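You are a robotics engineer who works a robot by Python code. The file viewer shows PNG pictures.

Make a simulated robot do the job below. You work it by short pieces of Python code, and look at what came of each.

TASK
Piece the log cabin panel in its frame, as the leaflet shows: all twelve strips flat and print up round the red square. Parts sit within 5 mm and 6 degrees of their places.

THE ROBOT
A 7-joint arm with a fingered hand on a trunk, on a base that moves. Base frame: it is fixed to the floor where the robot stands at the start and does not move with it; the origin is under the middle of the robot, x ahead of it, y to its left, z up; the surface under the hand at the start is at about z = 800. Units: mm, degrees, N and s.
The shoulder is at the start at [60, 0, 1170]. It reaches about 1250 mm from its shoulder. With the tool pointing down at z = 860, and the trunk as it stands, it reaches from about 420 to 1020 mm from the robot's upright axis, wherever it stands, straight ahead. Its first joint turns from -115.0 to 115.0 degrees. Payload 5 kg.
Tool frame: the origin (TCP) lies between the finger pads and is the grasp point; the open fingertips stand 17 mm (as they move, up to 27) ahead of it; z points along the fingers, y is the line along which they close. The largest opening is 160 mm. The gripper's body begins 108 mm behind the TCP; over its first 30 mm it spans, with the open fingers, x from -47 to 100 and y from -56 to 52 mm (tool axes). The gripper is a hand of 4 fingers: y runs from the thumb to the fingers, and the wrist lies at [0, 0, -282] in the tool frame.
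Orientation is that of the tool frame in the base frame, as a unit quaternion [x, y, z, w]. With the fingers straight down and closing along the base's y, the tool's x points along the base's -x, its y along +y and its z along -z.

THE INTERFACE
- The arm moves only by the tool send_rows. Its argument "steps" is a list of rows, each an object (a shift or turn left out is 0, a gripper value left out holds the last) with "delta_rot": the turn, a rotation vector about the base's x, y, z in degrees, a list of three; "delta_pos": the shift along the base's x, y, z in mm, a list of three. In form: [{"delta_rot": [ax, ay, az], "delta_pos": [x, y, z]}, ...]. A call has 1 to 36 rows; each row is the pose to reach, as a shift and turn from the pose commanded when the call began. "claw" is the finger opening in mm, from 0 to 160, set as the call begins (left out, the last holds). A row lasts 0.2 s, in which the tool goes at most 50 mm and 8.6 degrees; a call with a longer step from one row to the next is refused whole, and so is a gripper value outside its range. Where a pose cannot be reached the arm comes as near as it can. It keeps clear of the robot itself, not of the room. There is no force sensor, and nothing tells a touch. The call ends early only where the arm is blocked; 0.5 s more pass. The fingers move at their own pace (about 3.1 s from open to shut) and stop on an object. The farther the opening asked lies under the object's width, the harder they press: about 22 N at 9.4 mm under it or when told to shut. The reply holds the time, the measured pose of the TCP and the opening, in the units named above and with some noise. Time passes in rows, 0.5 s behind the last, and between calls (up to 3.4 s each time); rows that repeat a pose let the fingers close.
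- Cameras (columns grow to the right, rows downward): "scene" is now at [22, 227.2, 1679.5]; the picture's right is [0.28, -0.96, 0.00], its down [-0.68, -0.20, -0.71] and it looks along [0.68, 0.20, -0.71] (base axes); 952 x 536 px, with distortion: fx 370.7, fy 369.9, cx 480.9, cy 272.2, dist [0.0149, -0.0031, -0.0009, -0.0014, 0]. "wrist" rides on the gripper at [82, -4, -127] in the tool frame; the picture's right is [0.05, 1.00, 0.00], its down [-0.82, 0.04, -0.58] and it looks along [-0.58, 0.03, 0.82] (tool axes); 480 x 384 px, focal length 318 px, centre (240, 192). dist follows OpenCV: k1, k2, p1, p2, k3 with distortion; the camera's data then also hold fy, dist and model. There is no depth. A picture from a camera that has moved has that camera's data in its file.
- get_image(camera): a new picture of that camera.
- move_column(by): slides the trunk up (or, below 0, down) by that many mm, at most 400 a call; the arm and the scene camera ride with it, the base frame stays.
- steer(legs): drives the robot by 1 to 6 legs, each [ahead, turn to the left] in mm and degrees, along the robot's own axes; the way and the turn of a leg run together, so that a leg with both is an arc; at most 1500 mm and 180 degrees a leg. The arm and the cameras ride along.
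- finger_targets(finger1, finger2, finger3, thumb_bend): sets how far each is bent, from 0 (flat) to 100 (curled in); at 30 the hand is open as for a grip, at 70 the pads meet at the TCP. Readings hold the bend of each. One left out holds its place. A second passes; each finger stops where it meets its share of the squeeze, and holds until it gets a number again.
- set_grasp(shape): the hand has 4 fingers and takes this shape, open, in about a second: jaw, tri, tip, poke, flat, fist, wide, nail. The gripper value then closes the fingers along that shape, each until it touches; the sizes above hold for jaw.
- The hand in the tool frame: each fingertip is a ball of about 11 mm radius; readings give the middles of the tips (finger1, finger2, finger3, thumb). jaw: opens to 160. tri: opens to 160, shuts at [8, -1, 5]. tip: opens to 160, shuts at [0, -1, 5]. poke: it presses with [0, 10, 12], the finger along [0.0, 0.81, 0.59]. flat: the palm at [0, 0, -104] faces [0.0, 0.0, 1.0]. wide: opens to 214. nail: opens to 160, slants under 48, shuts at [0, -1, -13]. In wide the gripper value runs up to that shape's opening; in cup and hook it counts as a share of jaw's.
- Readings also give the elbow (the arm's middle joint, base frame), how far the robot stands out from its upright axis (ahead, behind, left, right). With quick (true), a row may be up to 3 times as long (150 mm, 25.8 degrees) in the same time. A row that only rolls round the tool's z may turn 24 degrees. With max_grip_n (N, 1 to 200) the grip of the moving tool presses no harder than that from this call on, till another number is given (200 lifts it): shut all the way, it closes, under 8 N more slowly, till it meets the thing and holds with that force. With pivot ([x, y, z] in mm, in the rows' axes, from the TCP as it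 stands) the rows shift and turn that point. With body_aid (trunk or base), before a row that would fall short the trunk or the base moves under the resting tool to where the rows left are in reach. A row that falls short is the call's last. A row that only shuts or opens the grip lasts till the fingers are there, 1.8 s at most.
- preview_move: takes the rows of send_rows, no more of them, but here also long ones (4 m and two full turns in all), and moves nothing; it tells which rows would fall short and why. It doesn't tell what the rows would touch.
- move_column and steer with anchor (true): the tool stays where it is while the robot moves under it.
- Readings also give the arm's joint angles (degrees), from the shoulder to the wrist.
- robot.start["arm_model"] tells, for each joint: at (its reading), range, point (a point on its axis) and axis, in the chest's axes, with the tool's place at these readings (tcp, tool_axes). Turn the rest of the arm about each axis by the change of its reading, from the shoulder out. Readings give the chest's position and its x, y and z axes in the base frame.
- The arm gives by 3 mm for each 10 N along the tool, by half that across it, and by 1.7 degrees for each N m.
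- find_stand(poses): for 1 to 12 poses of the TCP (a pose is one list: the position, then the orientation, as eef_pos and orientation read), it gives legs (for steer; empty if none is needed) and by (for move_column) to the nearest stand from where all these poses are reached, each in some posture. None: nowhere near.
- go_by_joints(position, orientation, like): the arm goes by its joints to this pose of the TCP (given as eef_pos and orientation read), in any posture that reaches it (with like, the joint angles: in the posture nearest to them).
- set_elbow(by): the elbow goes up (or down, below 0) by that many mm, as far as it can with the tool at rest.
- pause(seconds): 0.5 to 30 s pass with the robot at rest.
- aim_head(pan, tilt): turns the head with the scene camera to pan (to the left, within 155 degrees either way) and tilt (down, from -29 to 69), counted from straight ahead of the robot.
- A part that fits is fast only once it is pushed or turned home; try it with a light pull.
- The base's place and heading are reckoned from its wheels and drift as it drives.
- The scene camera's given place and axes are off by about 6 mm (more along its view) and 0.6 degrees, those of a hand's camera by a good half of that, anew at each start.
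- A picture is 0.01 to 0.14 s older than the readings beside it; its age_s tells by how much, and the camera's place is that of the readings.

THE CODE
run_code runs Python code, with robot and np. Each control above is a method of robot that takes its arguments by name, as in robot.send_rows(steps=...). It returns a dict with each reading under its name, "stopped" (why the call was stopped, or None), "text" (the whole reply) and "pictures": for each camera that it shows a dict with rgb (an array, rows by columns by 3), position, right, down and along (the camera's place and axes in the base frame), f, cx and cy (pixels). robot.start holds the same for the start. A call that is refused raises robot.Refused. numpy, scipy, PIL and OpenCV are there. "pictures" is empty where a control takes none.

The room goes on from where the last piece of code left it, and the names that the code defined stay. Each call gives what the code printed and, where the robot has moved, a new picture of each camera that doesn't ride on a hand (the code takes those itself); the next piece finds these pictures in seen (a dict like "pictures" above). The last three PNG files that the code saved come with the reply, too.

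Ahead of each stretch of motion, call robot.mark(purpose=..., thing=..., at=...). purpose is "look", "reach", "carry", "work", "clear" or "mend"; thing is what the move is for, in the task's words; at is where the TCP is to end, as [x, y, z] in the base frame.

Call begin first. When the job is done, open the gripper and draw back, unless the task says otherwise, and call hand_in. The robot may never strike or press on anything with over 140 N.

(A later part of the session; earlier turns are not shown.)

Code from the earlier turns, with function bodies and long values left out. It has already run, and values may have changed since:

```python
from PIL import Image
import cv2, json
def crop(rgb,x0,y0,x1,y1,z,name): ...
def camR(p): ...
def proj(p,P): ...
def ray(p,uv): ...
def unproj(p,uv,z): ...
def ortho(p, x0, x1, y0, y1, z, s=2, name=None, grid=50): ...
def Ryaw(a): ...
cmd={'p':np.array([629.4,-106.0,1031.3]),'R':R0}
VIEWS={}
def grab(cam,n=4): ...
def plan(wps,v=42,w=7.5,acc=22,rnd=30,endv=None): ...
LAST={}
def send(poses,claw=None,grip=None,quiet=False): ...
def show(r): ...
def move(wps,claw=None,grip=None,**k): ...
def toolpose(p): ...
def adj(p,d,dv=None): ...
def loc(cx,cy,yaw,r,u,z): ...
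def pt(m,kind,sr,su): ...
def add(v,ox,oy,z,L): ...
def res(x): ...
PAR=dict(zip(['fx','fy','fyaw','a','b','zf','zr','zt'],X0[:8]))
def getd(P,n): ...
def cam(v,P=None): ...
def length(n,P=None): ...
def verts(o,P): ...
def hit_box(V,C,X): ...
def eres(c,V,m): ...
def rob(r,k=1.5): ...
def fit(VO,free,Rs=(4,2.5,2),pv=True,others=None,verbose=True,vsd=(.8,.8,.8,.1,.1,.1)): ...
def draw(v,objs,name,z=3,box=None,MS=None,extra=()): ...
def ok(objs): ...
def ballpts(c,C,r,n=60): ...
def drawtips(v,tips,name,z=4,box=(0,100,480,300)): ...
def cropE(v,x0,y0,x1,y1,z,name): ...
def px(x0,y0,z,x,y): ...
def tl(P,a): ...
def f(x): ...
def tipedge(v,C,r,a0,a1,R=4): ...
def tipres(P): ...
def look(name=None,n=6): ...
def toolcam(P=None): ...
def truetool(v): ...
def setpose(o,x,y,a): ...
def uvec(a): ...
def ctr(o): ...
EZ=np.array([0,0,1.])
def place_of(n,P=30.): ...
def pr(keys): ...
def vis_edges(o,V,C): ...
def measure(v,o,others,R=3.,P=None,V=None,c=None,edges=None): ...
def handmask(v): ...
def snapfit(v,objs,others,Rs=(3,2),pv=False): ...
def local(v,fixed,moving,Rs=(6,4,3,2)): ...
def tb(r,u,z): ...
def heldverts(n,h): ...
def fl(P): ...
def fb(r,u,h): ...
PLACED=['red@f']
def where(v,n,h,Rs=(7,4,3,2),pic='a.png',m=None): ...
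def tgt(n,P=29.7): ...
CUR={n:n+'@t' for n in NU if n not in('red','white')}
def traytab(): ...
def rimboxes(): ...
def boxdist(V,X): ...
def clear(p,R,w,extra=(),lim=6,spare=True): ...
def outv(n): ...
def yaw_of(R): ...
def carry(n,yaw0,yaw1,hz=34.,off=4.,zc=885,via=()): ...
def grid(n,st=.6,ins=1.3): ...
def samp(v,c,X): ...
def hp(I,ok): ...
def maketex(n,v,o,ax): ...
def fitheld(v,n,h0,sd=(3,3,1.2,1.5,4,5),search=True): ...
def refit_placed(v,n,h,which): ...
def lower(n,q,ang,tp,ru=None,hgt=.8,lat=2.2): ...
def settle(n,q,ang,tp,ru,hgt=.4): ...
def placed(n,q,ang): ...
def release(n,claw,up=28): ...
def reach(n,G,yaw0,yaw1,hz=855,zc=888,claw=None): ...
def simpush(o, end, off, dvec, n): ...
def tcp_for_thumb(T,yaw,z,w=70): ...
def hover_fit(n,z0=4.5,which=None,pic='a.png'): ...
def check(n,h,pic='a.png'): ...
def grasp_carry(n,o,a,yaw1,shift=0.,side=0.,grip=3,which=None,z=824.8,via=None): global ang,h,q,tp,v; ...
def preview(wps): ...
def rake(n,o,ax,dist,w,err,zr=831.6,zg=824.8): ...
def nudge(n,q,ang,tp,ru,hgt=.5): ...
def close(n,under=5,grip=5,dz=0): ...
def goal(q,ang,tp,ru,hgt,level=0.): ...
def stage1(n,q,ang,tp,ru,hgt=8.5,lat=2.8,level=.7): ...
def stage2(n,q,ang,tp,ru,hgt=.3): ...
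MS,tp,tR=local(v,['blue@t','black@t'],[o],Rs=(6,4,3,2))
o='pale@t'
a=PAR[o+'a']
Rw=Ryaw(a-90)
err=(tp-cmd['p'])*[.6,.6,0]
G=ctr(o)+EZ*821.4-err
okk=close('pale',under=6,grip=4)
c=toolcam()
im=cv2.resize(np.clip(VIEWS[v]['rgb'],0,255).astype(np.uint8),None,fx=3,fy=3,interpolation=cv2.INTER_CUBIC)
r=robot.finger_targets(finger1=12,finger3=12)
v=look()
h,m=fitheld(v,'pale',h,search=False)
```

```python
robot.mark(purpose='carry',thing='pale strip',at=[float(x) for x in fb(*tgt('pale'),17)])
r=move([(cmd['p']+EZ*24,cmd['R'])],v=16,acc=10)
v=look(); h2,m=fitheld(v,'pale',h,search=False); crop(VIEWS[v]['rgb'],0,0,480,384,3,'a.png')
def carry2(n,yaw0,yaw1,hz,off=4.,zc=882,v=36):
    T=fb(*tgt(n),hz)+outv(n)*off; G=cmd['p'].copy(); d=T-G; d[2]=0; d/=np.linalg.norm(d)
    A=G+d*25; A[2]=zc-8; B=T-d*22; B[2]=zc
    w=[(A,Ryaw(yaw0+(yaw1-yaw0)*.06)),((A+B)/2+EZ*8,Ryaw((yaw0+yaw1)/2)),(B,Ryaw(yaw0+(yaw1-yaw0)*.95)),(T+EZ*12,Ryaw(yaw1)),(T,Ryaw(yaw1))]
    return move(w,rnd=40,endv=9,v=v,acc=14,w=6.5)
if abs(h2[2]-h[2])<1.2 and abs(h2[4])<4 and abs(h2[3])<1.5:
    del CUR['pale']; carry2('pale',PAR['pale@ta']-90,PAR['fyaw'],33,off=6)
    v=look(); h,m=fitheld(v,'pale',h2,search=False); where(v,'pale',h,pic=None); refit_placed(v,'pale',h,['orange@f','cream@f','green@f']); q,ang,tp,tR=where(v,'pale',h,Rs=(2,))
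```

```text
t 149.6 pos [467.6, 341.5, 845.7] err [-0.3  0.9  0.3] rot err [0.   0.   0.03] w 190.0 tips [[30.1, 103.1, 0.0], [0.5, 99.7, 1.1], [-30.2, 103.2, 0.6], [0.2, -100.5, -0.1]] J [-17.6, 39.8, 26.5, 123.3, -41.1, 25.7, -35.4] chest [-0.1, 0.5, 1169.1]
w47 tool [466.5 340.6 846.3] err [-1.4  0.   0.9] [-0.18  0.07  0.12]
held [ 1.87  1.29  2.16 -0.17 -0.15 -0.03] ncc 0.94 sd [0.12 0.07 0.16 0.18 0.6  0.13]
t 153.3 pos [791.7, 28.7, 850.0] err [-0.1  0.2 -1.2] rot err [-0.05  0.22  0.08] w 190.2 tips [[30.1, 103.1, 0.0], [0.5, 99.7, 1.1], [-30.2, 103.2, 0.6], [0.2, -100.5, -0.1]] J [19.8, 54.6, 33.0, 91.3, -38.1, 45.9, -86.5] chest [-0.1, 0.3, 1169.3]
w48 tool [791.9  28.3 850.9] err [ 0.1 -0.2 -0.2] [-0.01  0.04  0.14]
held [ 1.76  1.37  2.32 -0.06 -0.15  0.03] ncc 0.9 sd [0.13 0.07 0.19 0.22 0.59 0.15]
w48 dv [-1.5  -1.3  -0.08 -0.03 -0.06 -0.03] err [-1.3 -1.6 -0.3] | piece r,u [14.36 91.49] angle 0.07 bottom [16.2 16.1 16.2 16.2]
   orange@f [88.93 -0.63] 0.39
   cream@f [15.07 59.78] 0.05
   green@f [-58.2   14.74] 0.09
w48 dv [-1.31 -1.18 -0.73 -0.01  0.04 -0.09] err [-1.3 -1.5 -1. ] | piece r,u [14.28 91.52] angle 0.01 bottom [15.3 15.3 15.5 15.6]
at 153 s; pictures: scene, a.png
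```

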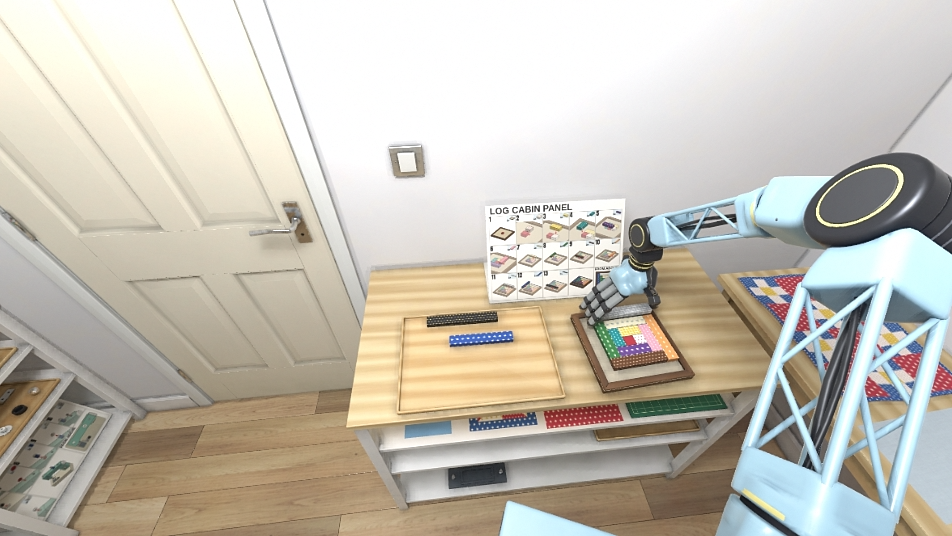

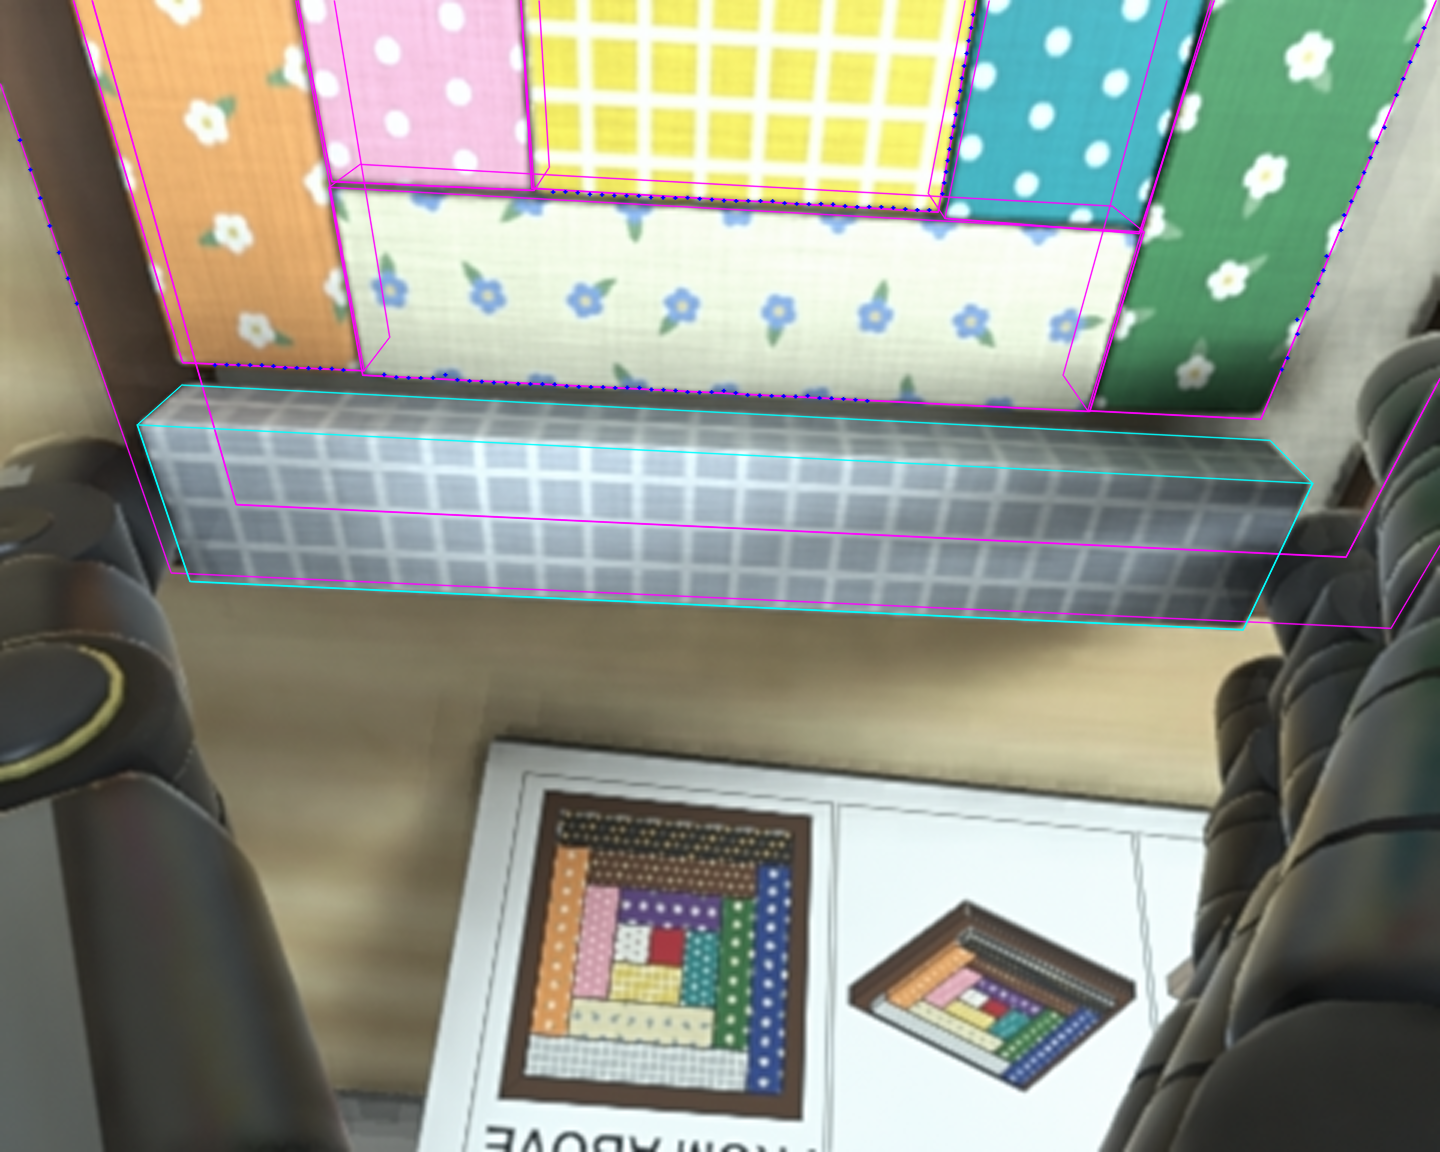

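```python
r=stage1('pale',q,ang,tp,(14.6,88.6),lat=3.4,level=0)
v,h,q,ang,tp=check('pale',h)
```

```text
t 154.4 pos [789.1, 28.6, 843.6] err [-0.2  1.7 -0.7] rot err [0.11 0.03 0.09] w 190.2 tips [[30.1, 103.1, 0.0], [0.5, 99.7, 1.1], [-30.2, 103.2, 0.6], [0.2, -100.5, -0.1]] J [19.7, 54.9, 32.6, 91.7, -38.5, 45.1, -86.2] chest [-0.0, 0.2, 1169.3]
w49 tool [789.5  27.6 843.1] err [ 0.2  0.7 -1.2] [-0.14  0.07 -0.02]
held [ 1.76  1.37  2.32 -0.06 -0.15  0.03] ncc 0.91 sd [0.14 0.06 0.21 0.23 0.57 0.16]
w49 dv [-0.58 -0.72  0.25 -0.07 -0.12 -0.03] err [-0.1 -0.2 -0.8] | piece r,u [13.98 90.21] angle -0.09 bottom [9.  8.9 8.5 8.5]
at 154 s; pictures: scene, a.png
```

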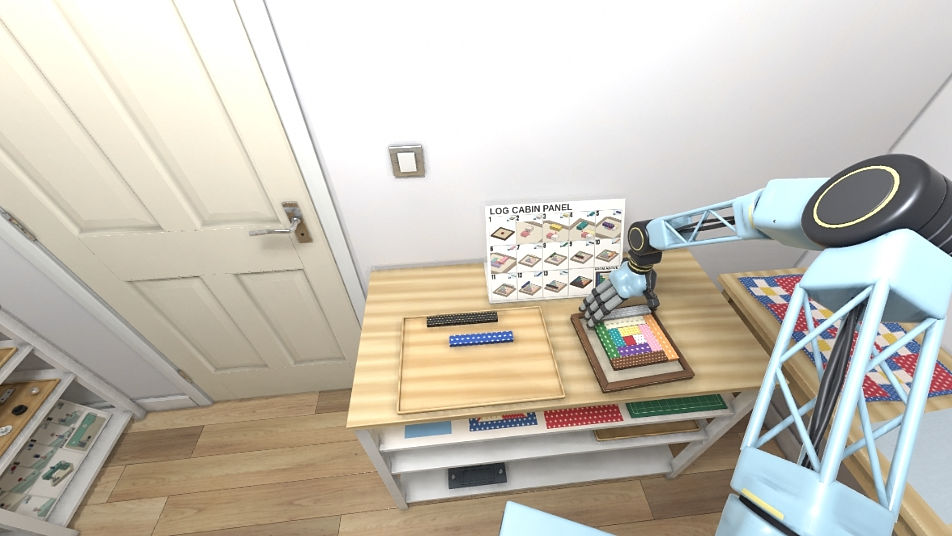

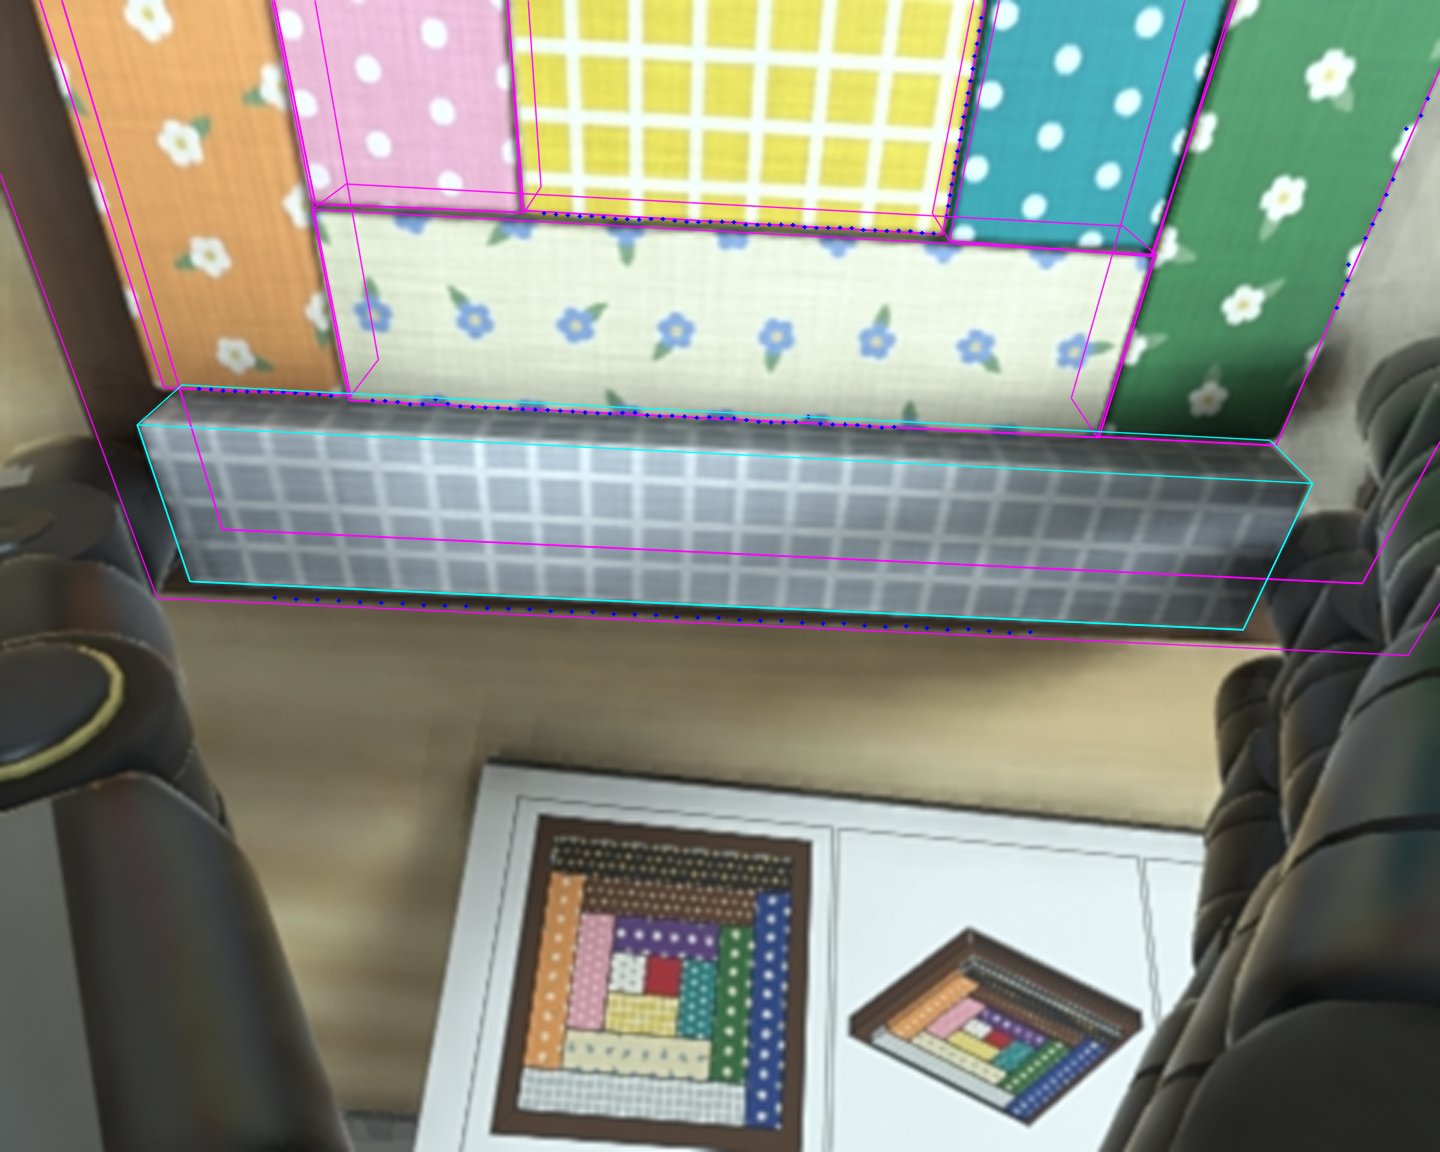

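```python
r=stage2('pale',q,ang,tp,(14.8,88.7),1.4)
v,h,q,ang,tp=check('pale',h)
```

```text
t 155.4 pos [787.8, 26.3, 836.4] err [-0.5  0.8 -0.5] rot err [-0.03  0.11 -0.01] w 190.0 tips [[30.1, 103.1, 0.0], [0.5, 99.7, 1.1], [-30.2, 103.2, 0.6], [0.2, -100.5, -0.1]] J [19.6, 55.3, 32.2, 91.9, -38.8, 44.5, -86.1] chest [0.1, 0.3, 1169.3]
w50 tool [787.7  26.2 837.2] err [-0.7  0.6  0.3] [-0.2   0.02  0.19]
held [ 1.62  1.36  2.34 -0.02  0.47  0.09] ncc 0.9 sd [0.13 0.06 0.19 0.24 0.58 0.16]
w50 dv [-0.01 -0.86 -0.98  0.06  0.03 -0.09] err [-0.7 -0.2 -0.7] | piece r,u [14.54 88.21] angle 0.1 bottom [1.5 1.8 1.5 1.2]
at 155 s; pictures: scene, a.png
```

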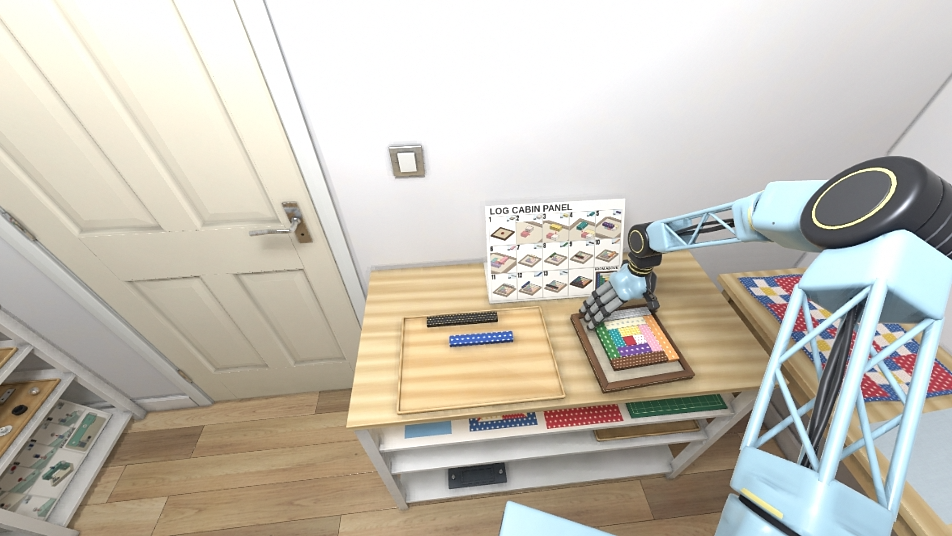

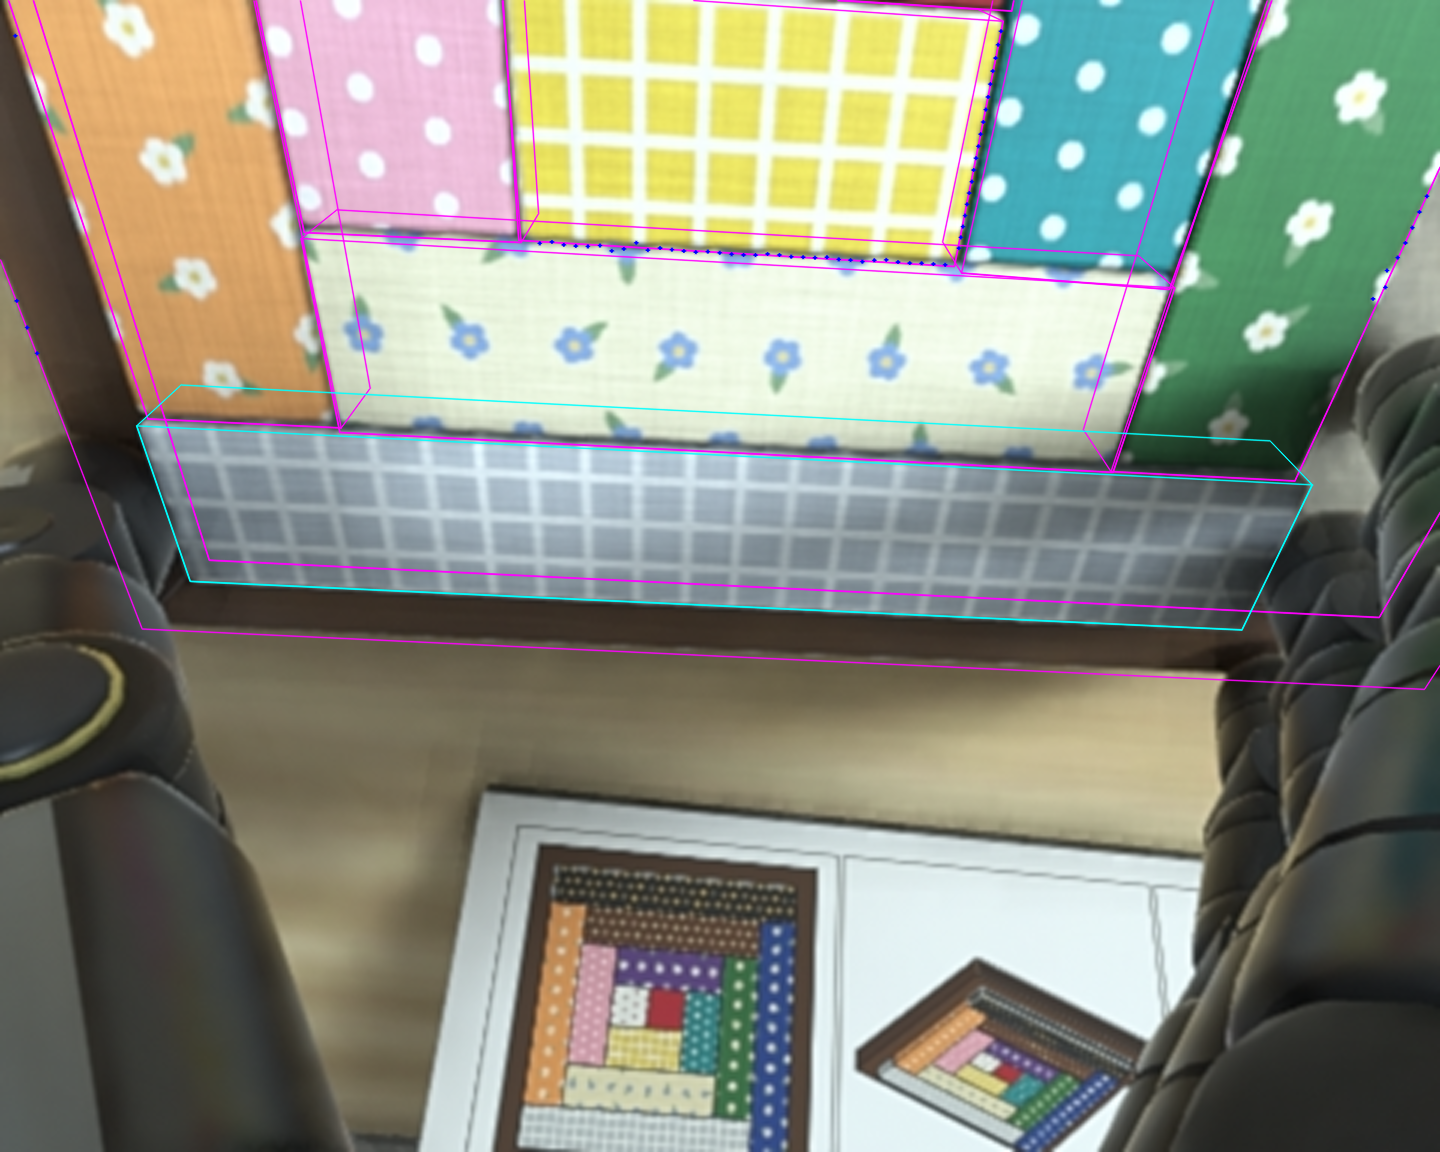

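```python
placed('pale',q,ang); setpose('cream@f',*fb(15.1,59.0,0)[:2],PAR['fyaw']+90)
robot.mark(purpose='clear',thing='pale strip',at=[float(x) for x in cmd['p']+EZ*28])
r=robot.set_grasp(shape='wide'); show(r)
v=look(); h3,m=fitheld(v,'pale',h+[0,0,1.5,0,0,0],search=False); q3,ang3,tp,tR=where(v,'pale',h3,pic='b.png')
if q3[4:,2].max()<1.8:
    o='blue@t'; P=cmd['p'].copy(); G=ctr(o); d=G-P*[1,1,0]; d/=np.linalg.norm(d); Rw=Ryaw(PAR[o+'a']-90)
    move([(P+EZ*26,cmd['R'])],endv=22)
    r=reach('blue',G,PAR['fyaw'],PAR[o+'a']-90,claw=188,hz=850,zc=880)
    v=look()
    MS,tp,tR=local(v,['black@t'],[o],Rs=(6,4,3,2)); draw(v,list(CUR.values()),'a.png',MS=MS,extra=list(rimboxes().values()))
    maketex('blue',v,o,PAR[o+'a']); traytab()
```

```text
t 156.3 pos [787.7, 26.2, 836.7] err [-0.6  0.7 -0.2] rot err [-0.03  0.11 -0.01] w 178.8 tips [[29.9, 107.3, -1.2], [-0.5, 102.8, -1.8], [-29.2, 106.8, -2.1], [-0.3, -103.2, -2.2]] J [19.6, 55.3, 32.2, 91.9, -38.8, 44.5, -86.1] chest [-0.1, 0.2, 1169.3]
w51 tool [787.6  26.1 837.5] err [-0.7  0.5  0.5] [-0.16  0.    0.21]
held [ 1.21  1.14  4.44 -0.12  0.55 -0.14] ncc 0.91 sd [0.12 0.07 0.18 0.2  0.58 0.14]
w51 dv [ 1.3  -0.29 -1.39  0.04 -0.02 -0.05] err [ 0.6  0.3 -0.8] | piece r,u [14.89 90.03] angle 0.39 bottom [-0.9 -0.6 -0.6 -0.9]
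t 157.5 pos [788.5, 27.4, 861.7] err [ 0.2  1.9 -1.2] rot err [0.   0.   0.11] w 214.0 tips [[30.0, 118.6, -11.8], [0.6, 119.0, -11.6], [-29.6, 118.7, -12.1], [-0.5, -118.6, -16.2]] J [20.2, 53.4, 33.2, 92.0, -37.7, 46.2, -86.8] chest [-0.0, 0.2, 1169.2]
t 160.9 pos [603.7, 397.4, 846.9] err [-0.8 -1.5 -3.1] rot err [-0.04  0.22 -0.06] w 187.8 tips [[30.7, 104.6, -3.8], [0.8, 105.5, -1.3], [-30.3, 104.6, -2.9], [-0.4, -107.0, -4.2]] J [-14.3, 49.7, 30.0, 101.5, -36.9, 39.2, -47.2] chest [-0.0, 0.4, 1169.5]
w52 tool [603.6 398.4 847.3] err [-0.8 -0.5 -2.7] [-0.13  0.12  0.  ]
w52 dv [ 0.18 -0.44  0.93 -0.05 -0.02  0.02] true tool [603.8 397.9 848.2] err [-0.7 -1.  -1.8] [-0.18  0.1   0.03]
blue@tx=606.14 blue@ty=397.50 blue@ta=111.13
blue ends [-54.9 709.4] [-233.3  711.4] ang 89.3
black ends [-88.5 786. ] [-296.7  786.4] ang 89.9
at 161 s; pictures: scene, b.png, a.png
```

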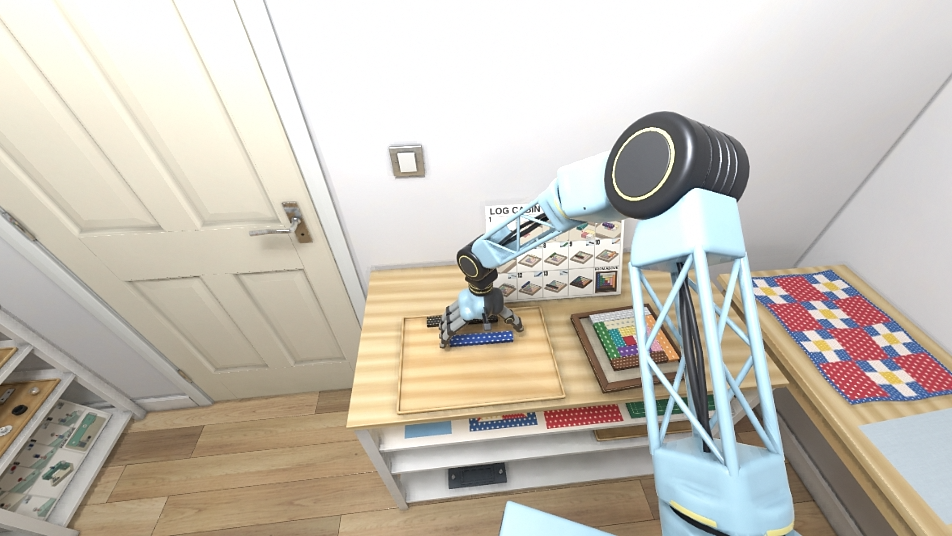

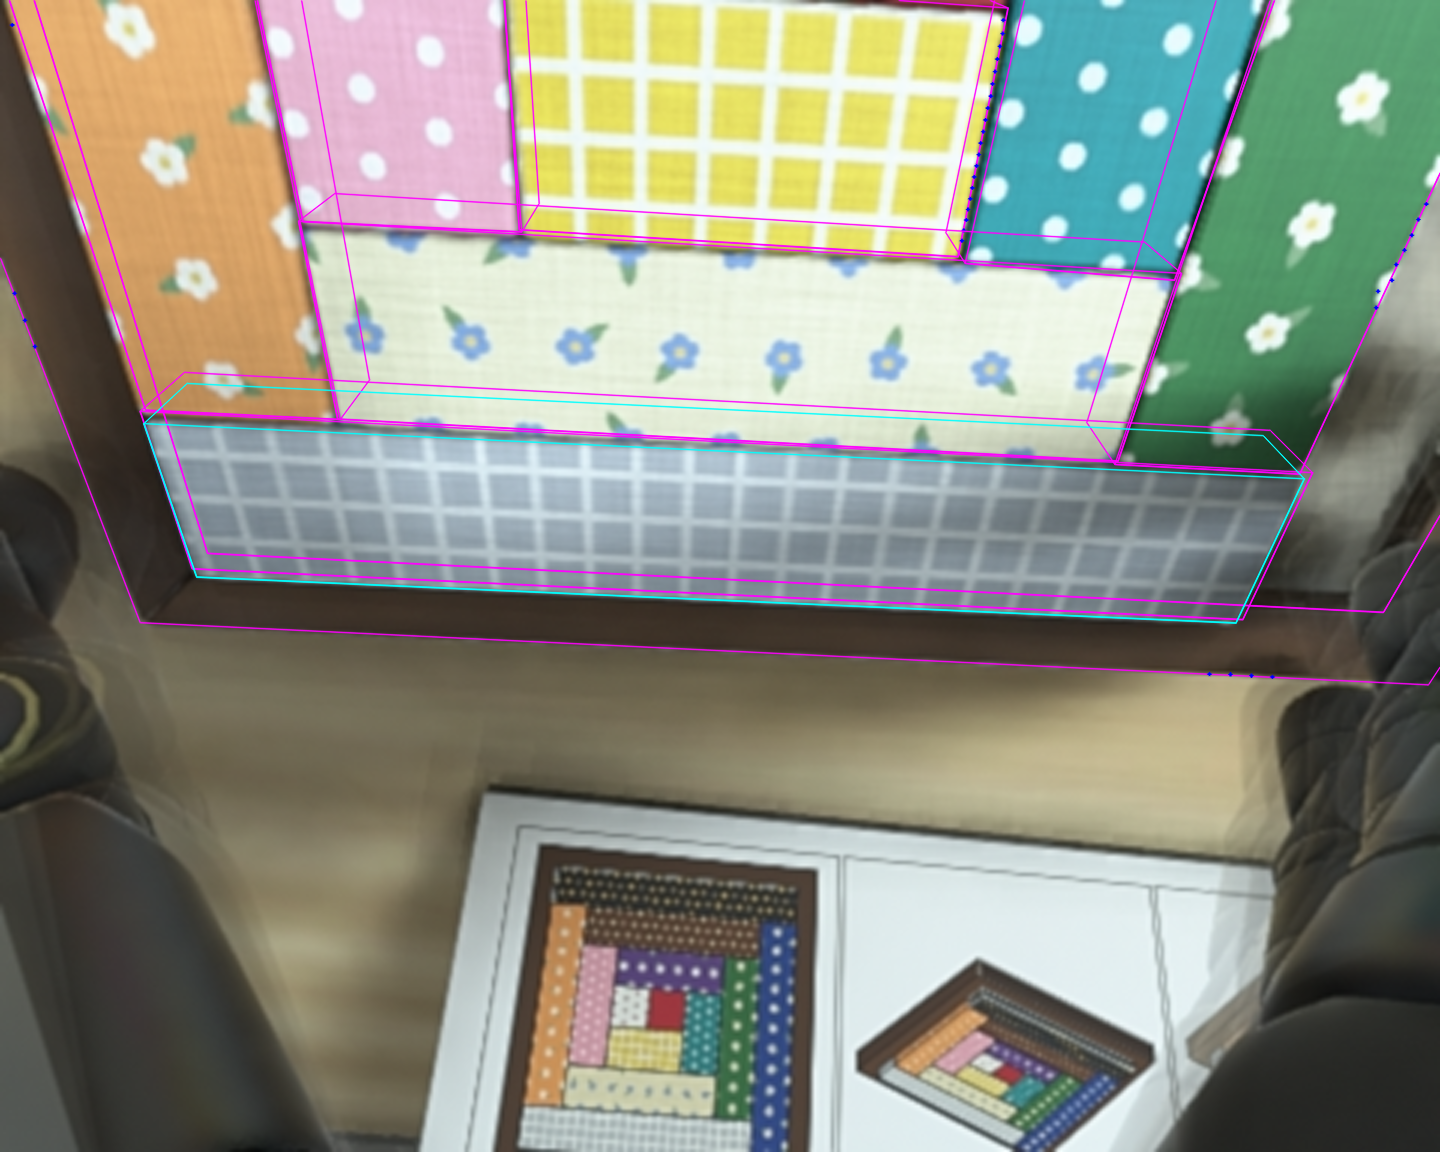

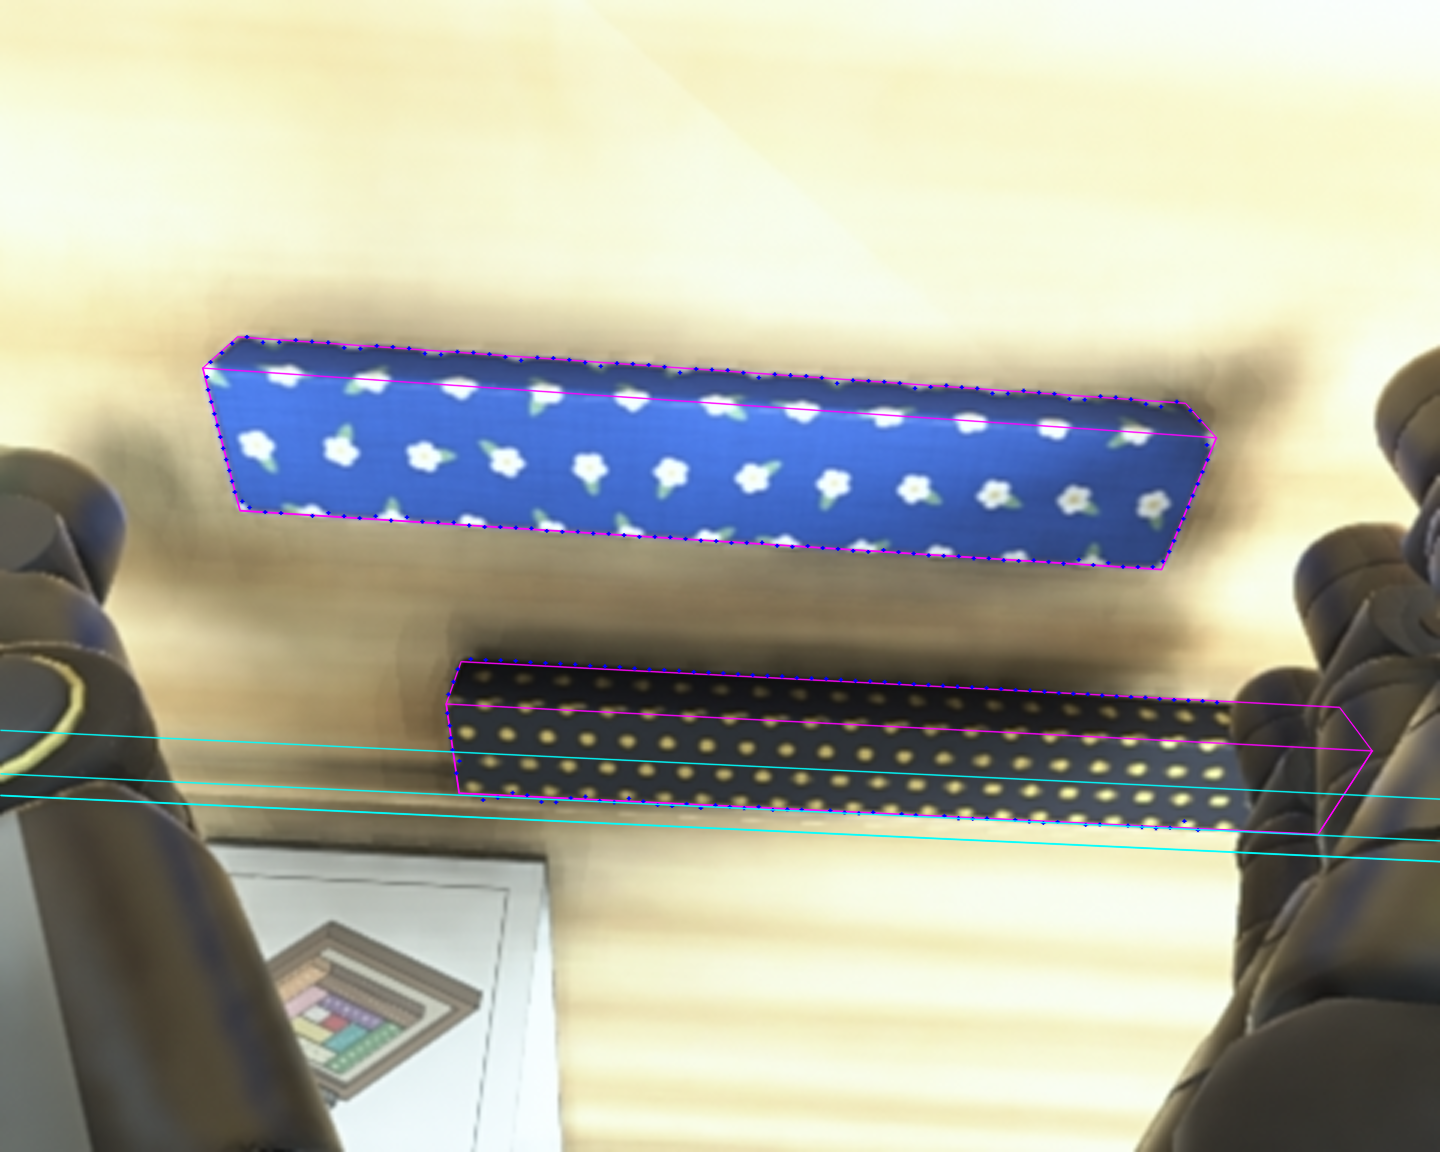

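```python
o='blue@t'; a=PAR[o+'a']; Rw=Ryaw(a-90); err=(tp-cmd['p'])*[.4,.4,0]
G=ctr(o)+EZ*822.6-err
r=move([(G+EZ*16,Rw),(G,Rw)],v=20,acc=12,rnd=12,endv=5)
v=look(); h,m=fitheld(v,'blue',[0,0,2.2,0,0,0],sd=(3,3,2.5,1.5,1,3))
dz=float(np.clip(2.0-h[2],-2,2)); dz=dz if abs(dz)>.6 else 0
okk=close('blue',under=6,grip=4,dz=dz); print(okk,LAST['bend'])
if okk:
    r=robot.finger_targets(finger1=8,finger3=8); show(r); print(r['bend'])
    v=look(); h,m=fitheld(v,'blue',[h[0],0,2.2,0,0,0],search=False)
    robot.mark(purpose='carry',thing='blue strip',at=[float(x) for x in fb(*tgt('blue'),17)])
    r=move([(cmd['p']+EZ*24,cmd['R'])],v=16,acc=10)
    v=look(); h2,m=fitheld(v,'blue',h,search=False); crop(VIEWS[v]['rgb'],0,0,480,384,3,'a.png')
    if abs(h2[2]-h[2])<1.2 and abs(h2[4])<4 and abs(h2[3])<1.5:
        del CUR['blue']; carry2('blue',a-90,PAR['fyaw']-90,34,off=4)
        setpose('pale@f',*fb(14.8,88.7,0)[:2],PAR['fyaw']+90)
        v=look(); h,m=fitheld(v,'blue',h2,search=False); where(v,'blue',h,pic=None); refit_placed(v,'blue',h,[o_ for o_ in PLACED if o_!='red@f']); q,ang,tp,tR=where(v,'blue',h,Rs=(2,))
```

```text
t 162.2 pos [608.3, 399.8, 820.9] err [ 1.9  1.9 -1.7] rot err [0.09 0.13 0.07] w 187.8 tips [[30.7, 104.6, -3.8], [0.8, 105.5, -1.3], [-30.3, 104.6, -2.9], [-0.4, -107.0, -4.2]] J [-14.8, 52.0, 29.1, 100.6, -38.4, 37.9, -45.4] chest [-0.1, 0.5, 1169.8]
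w53 tool [606.2 397.9 823.3] err [-0.2  0.   0.7] [0.02 0.33 0.11]
held [ 0.72 -0.24  3.49 -0.14 -0.34 -0.23] ncc 0.99 sd [0.15 0.1  0.2  0.23 0.56 0.16]
t 163.0 pos [606.6, 398.6, 820.5] err [ 0.2  0.7 -0.6] rot err [-0.02  0.11  0.07] w 179.8 tips [[30.6, 96.3, 1.8], [0.1, 100.4, 0.5], [-30.7, 99.4, 1.0], [0.1, -100.9, -1.3]] J [-14.9, 52.2, 29.0, 100.5, -38.4, 37.8, -45.3] chest [-0.1, 0.4, 1169.8]
True [25.0, 23.0, 23.0, 16.0]
t 163.9 pos [606.6, 398.8, 820.9] err [ 0.2  0.9 -0.2] rot err [-0.02  0.11  0.07] w 192.3 tips [[29.9, 105.4, -0.7], [0.1, 100.4, 0.5], [-30.1, 106.1, -1.5], [1.0, -99.5, -1.0]] J [-15.0, 52.2, 28.9, 100.5, -38.4, 37.9, -45.3] chest [-0.1, 0.4, 1169.8]
[19.0, 23.0, 18.0, 19.0]
w54 tool [607.9 398.2 820.9] err [ 1.5  0.3 -0.2] [-0.12  0.16  0.01]
held [ 1.03  0.84  2.04 -0.25 -0.42 -0.24] ncc 0.98 sd [0.15 0.1  0.21 0.24 0.66 0.17]
t 165.0 pos [607.6, 398.8, 845.2] err [1.2 0.9 0.1] rot err [0.09 0.13 0.07] w 193.4 tips [[30.1, 105.7, -2.1], [0.1, 100.4, 0.5], [-30.1, 106.2, -2.8], [1.0, -99.5, -1.0]] J [-14.1, 50.2, 30.2, 100.8, -37.2, 39.5, -46.2] chest [-0.0, 0.5, 1169.8]
w55 tool [607.2 398.3 845.7] err [0.8 0.4 0.6] [-0.07  0.14  0.01]
held [ 1.04  0.76  2.09 -0.35 -0.66 -0.27] ncc 0.98 sd [0.16 0.1  0.22 0.25 0.66 0.17]
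t 168.8 pos [671.3, 91.7, 852.5] err [-1.1  1.2  0.3] rot err [0.   0.   0.05] w 193.4 tips [[30.1, 105.7, -2.1], [0.1, 100.4, 0.5], [-30.1, 106.2, -2.8], [1.0, -99.5, -1.0]] J [0.5, 41.7, 11.4, 110.4, -15.6, 29.3, -4.2] chest [-1.2, 0.3, 1170.5]
w56 tool [671.8  90.7 851.9] err [-0.6  0.2 -0.3] [-0.13  0.07  0.09]
held [ 1.03  0.78  2.13 -0.24 -0.55 -0.22] ncc 0.97 sd [0.14 0.1  0.2  0.24 0.64 0.17]
w56 dv [ 0.24  1.3  -0.63 -0.15  0.08  0.04] err [-0.5  1.3 -0.8] | piece r,u [-95.36  15.74] angle 0.35 bottom [17.1 16.7 16.7 17. ]
   white@f [29.92 -0.51] -0.2
   yellow@f [15.81 29.61] -0.13
   teal@f [-29.62  14.81] -0.98
   purple@f [ -0.03 -29.6 ] -0.22
   pink@f [59.88  0.09] 0.68
   cream@f [15.1  58.89] 0.04
   green@f [-58.2   14.74] 0.09
   brown@f [ 1.000e-02 -5.938e+01] 0.27
   orange@f [89.25 -0.94] -0.15
   pale@f [14.79 89.62] 0.27
w56 dv [ 0.4   1.17  0.13 -0.    0.04 -0.01] err [-0.3  1.4 -0.2] | piece r,u [-95.44  15.98] angle 0.3 bottom [17.5 17.2 17.4 17.7]
at 169 s; pictures: scene, a.png
```

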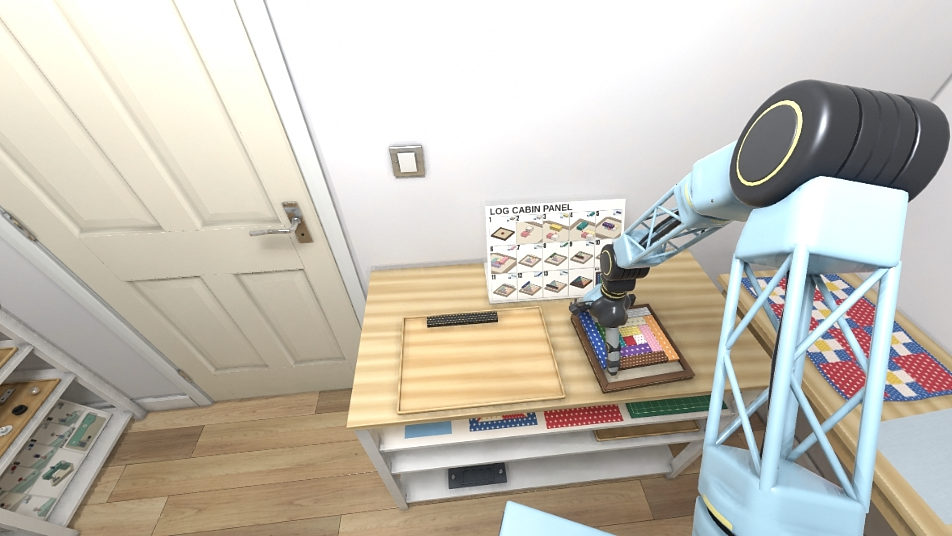

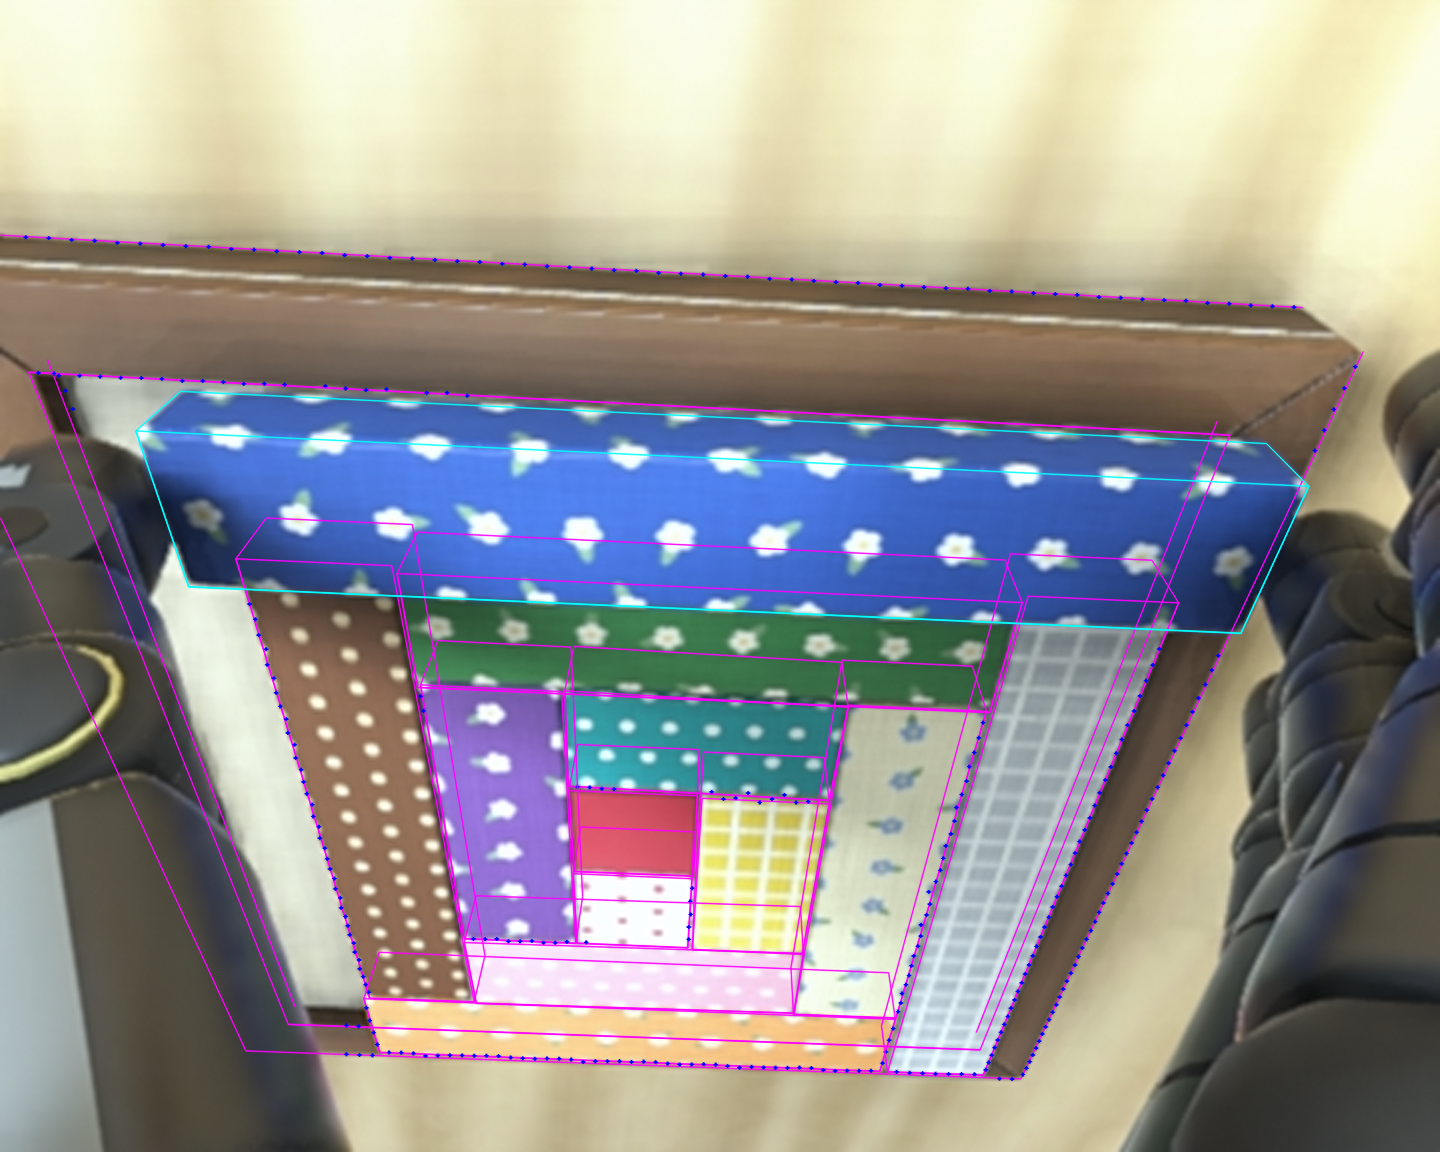

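```python
r=stage1('blue',q,ang,tp,(-89.0,14.7),lat=3.4,level=0)
v,h,q,ang,tp=check('blue',h)
```

```text
t 169.8 pos [675.6, 84.6, 843.9] err [1.5 0.5 0.7] rot err [-0.06 -0.1  -0.06] w 193.4 tips [[30.1, 105.7, -2.1], [0.1, 100.4, 0.5], [-30.1, 106.2, -2.8], [1.0, -99.5, -1.0]] J [0.9, 42.7, 11.1, 110.0, -15.8, 28.7, -4.4] chest [-1.2, 0.6, 1170.5]
w57 tool [675.   83.9 843.4] err [ 1.  -0.3  0.2] [-0.05  0.05 -0.03]
held [ 1.21  0.77  2.06 -0.29  1.81 -0.28] ncc 0.97 sd [0.14 0.1  0.2  0.22 0.6  0.16]
w57 dv [0.05 1.2  0.14 0.02 0.12 0.05] err [0.8 1.1 0.2] | piece r,u [-88.71  15.53] angle -0.0 bottom [8.3 9.2 9.6 8.7]
at 170 s; pictures: scene, a.png
```

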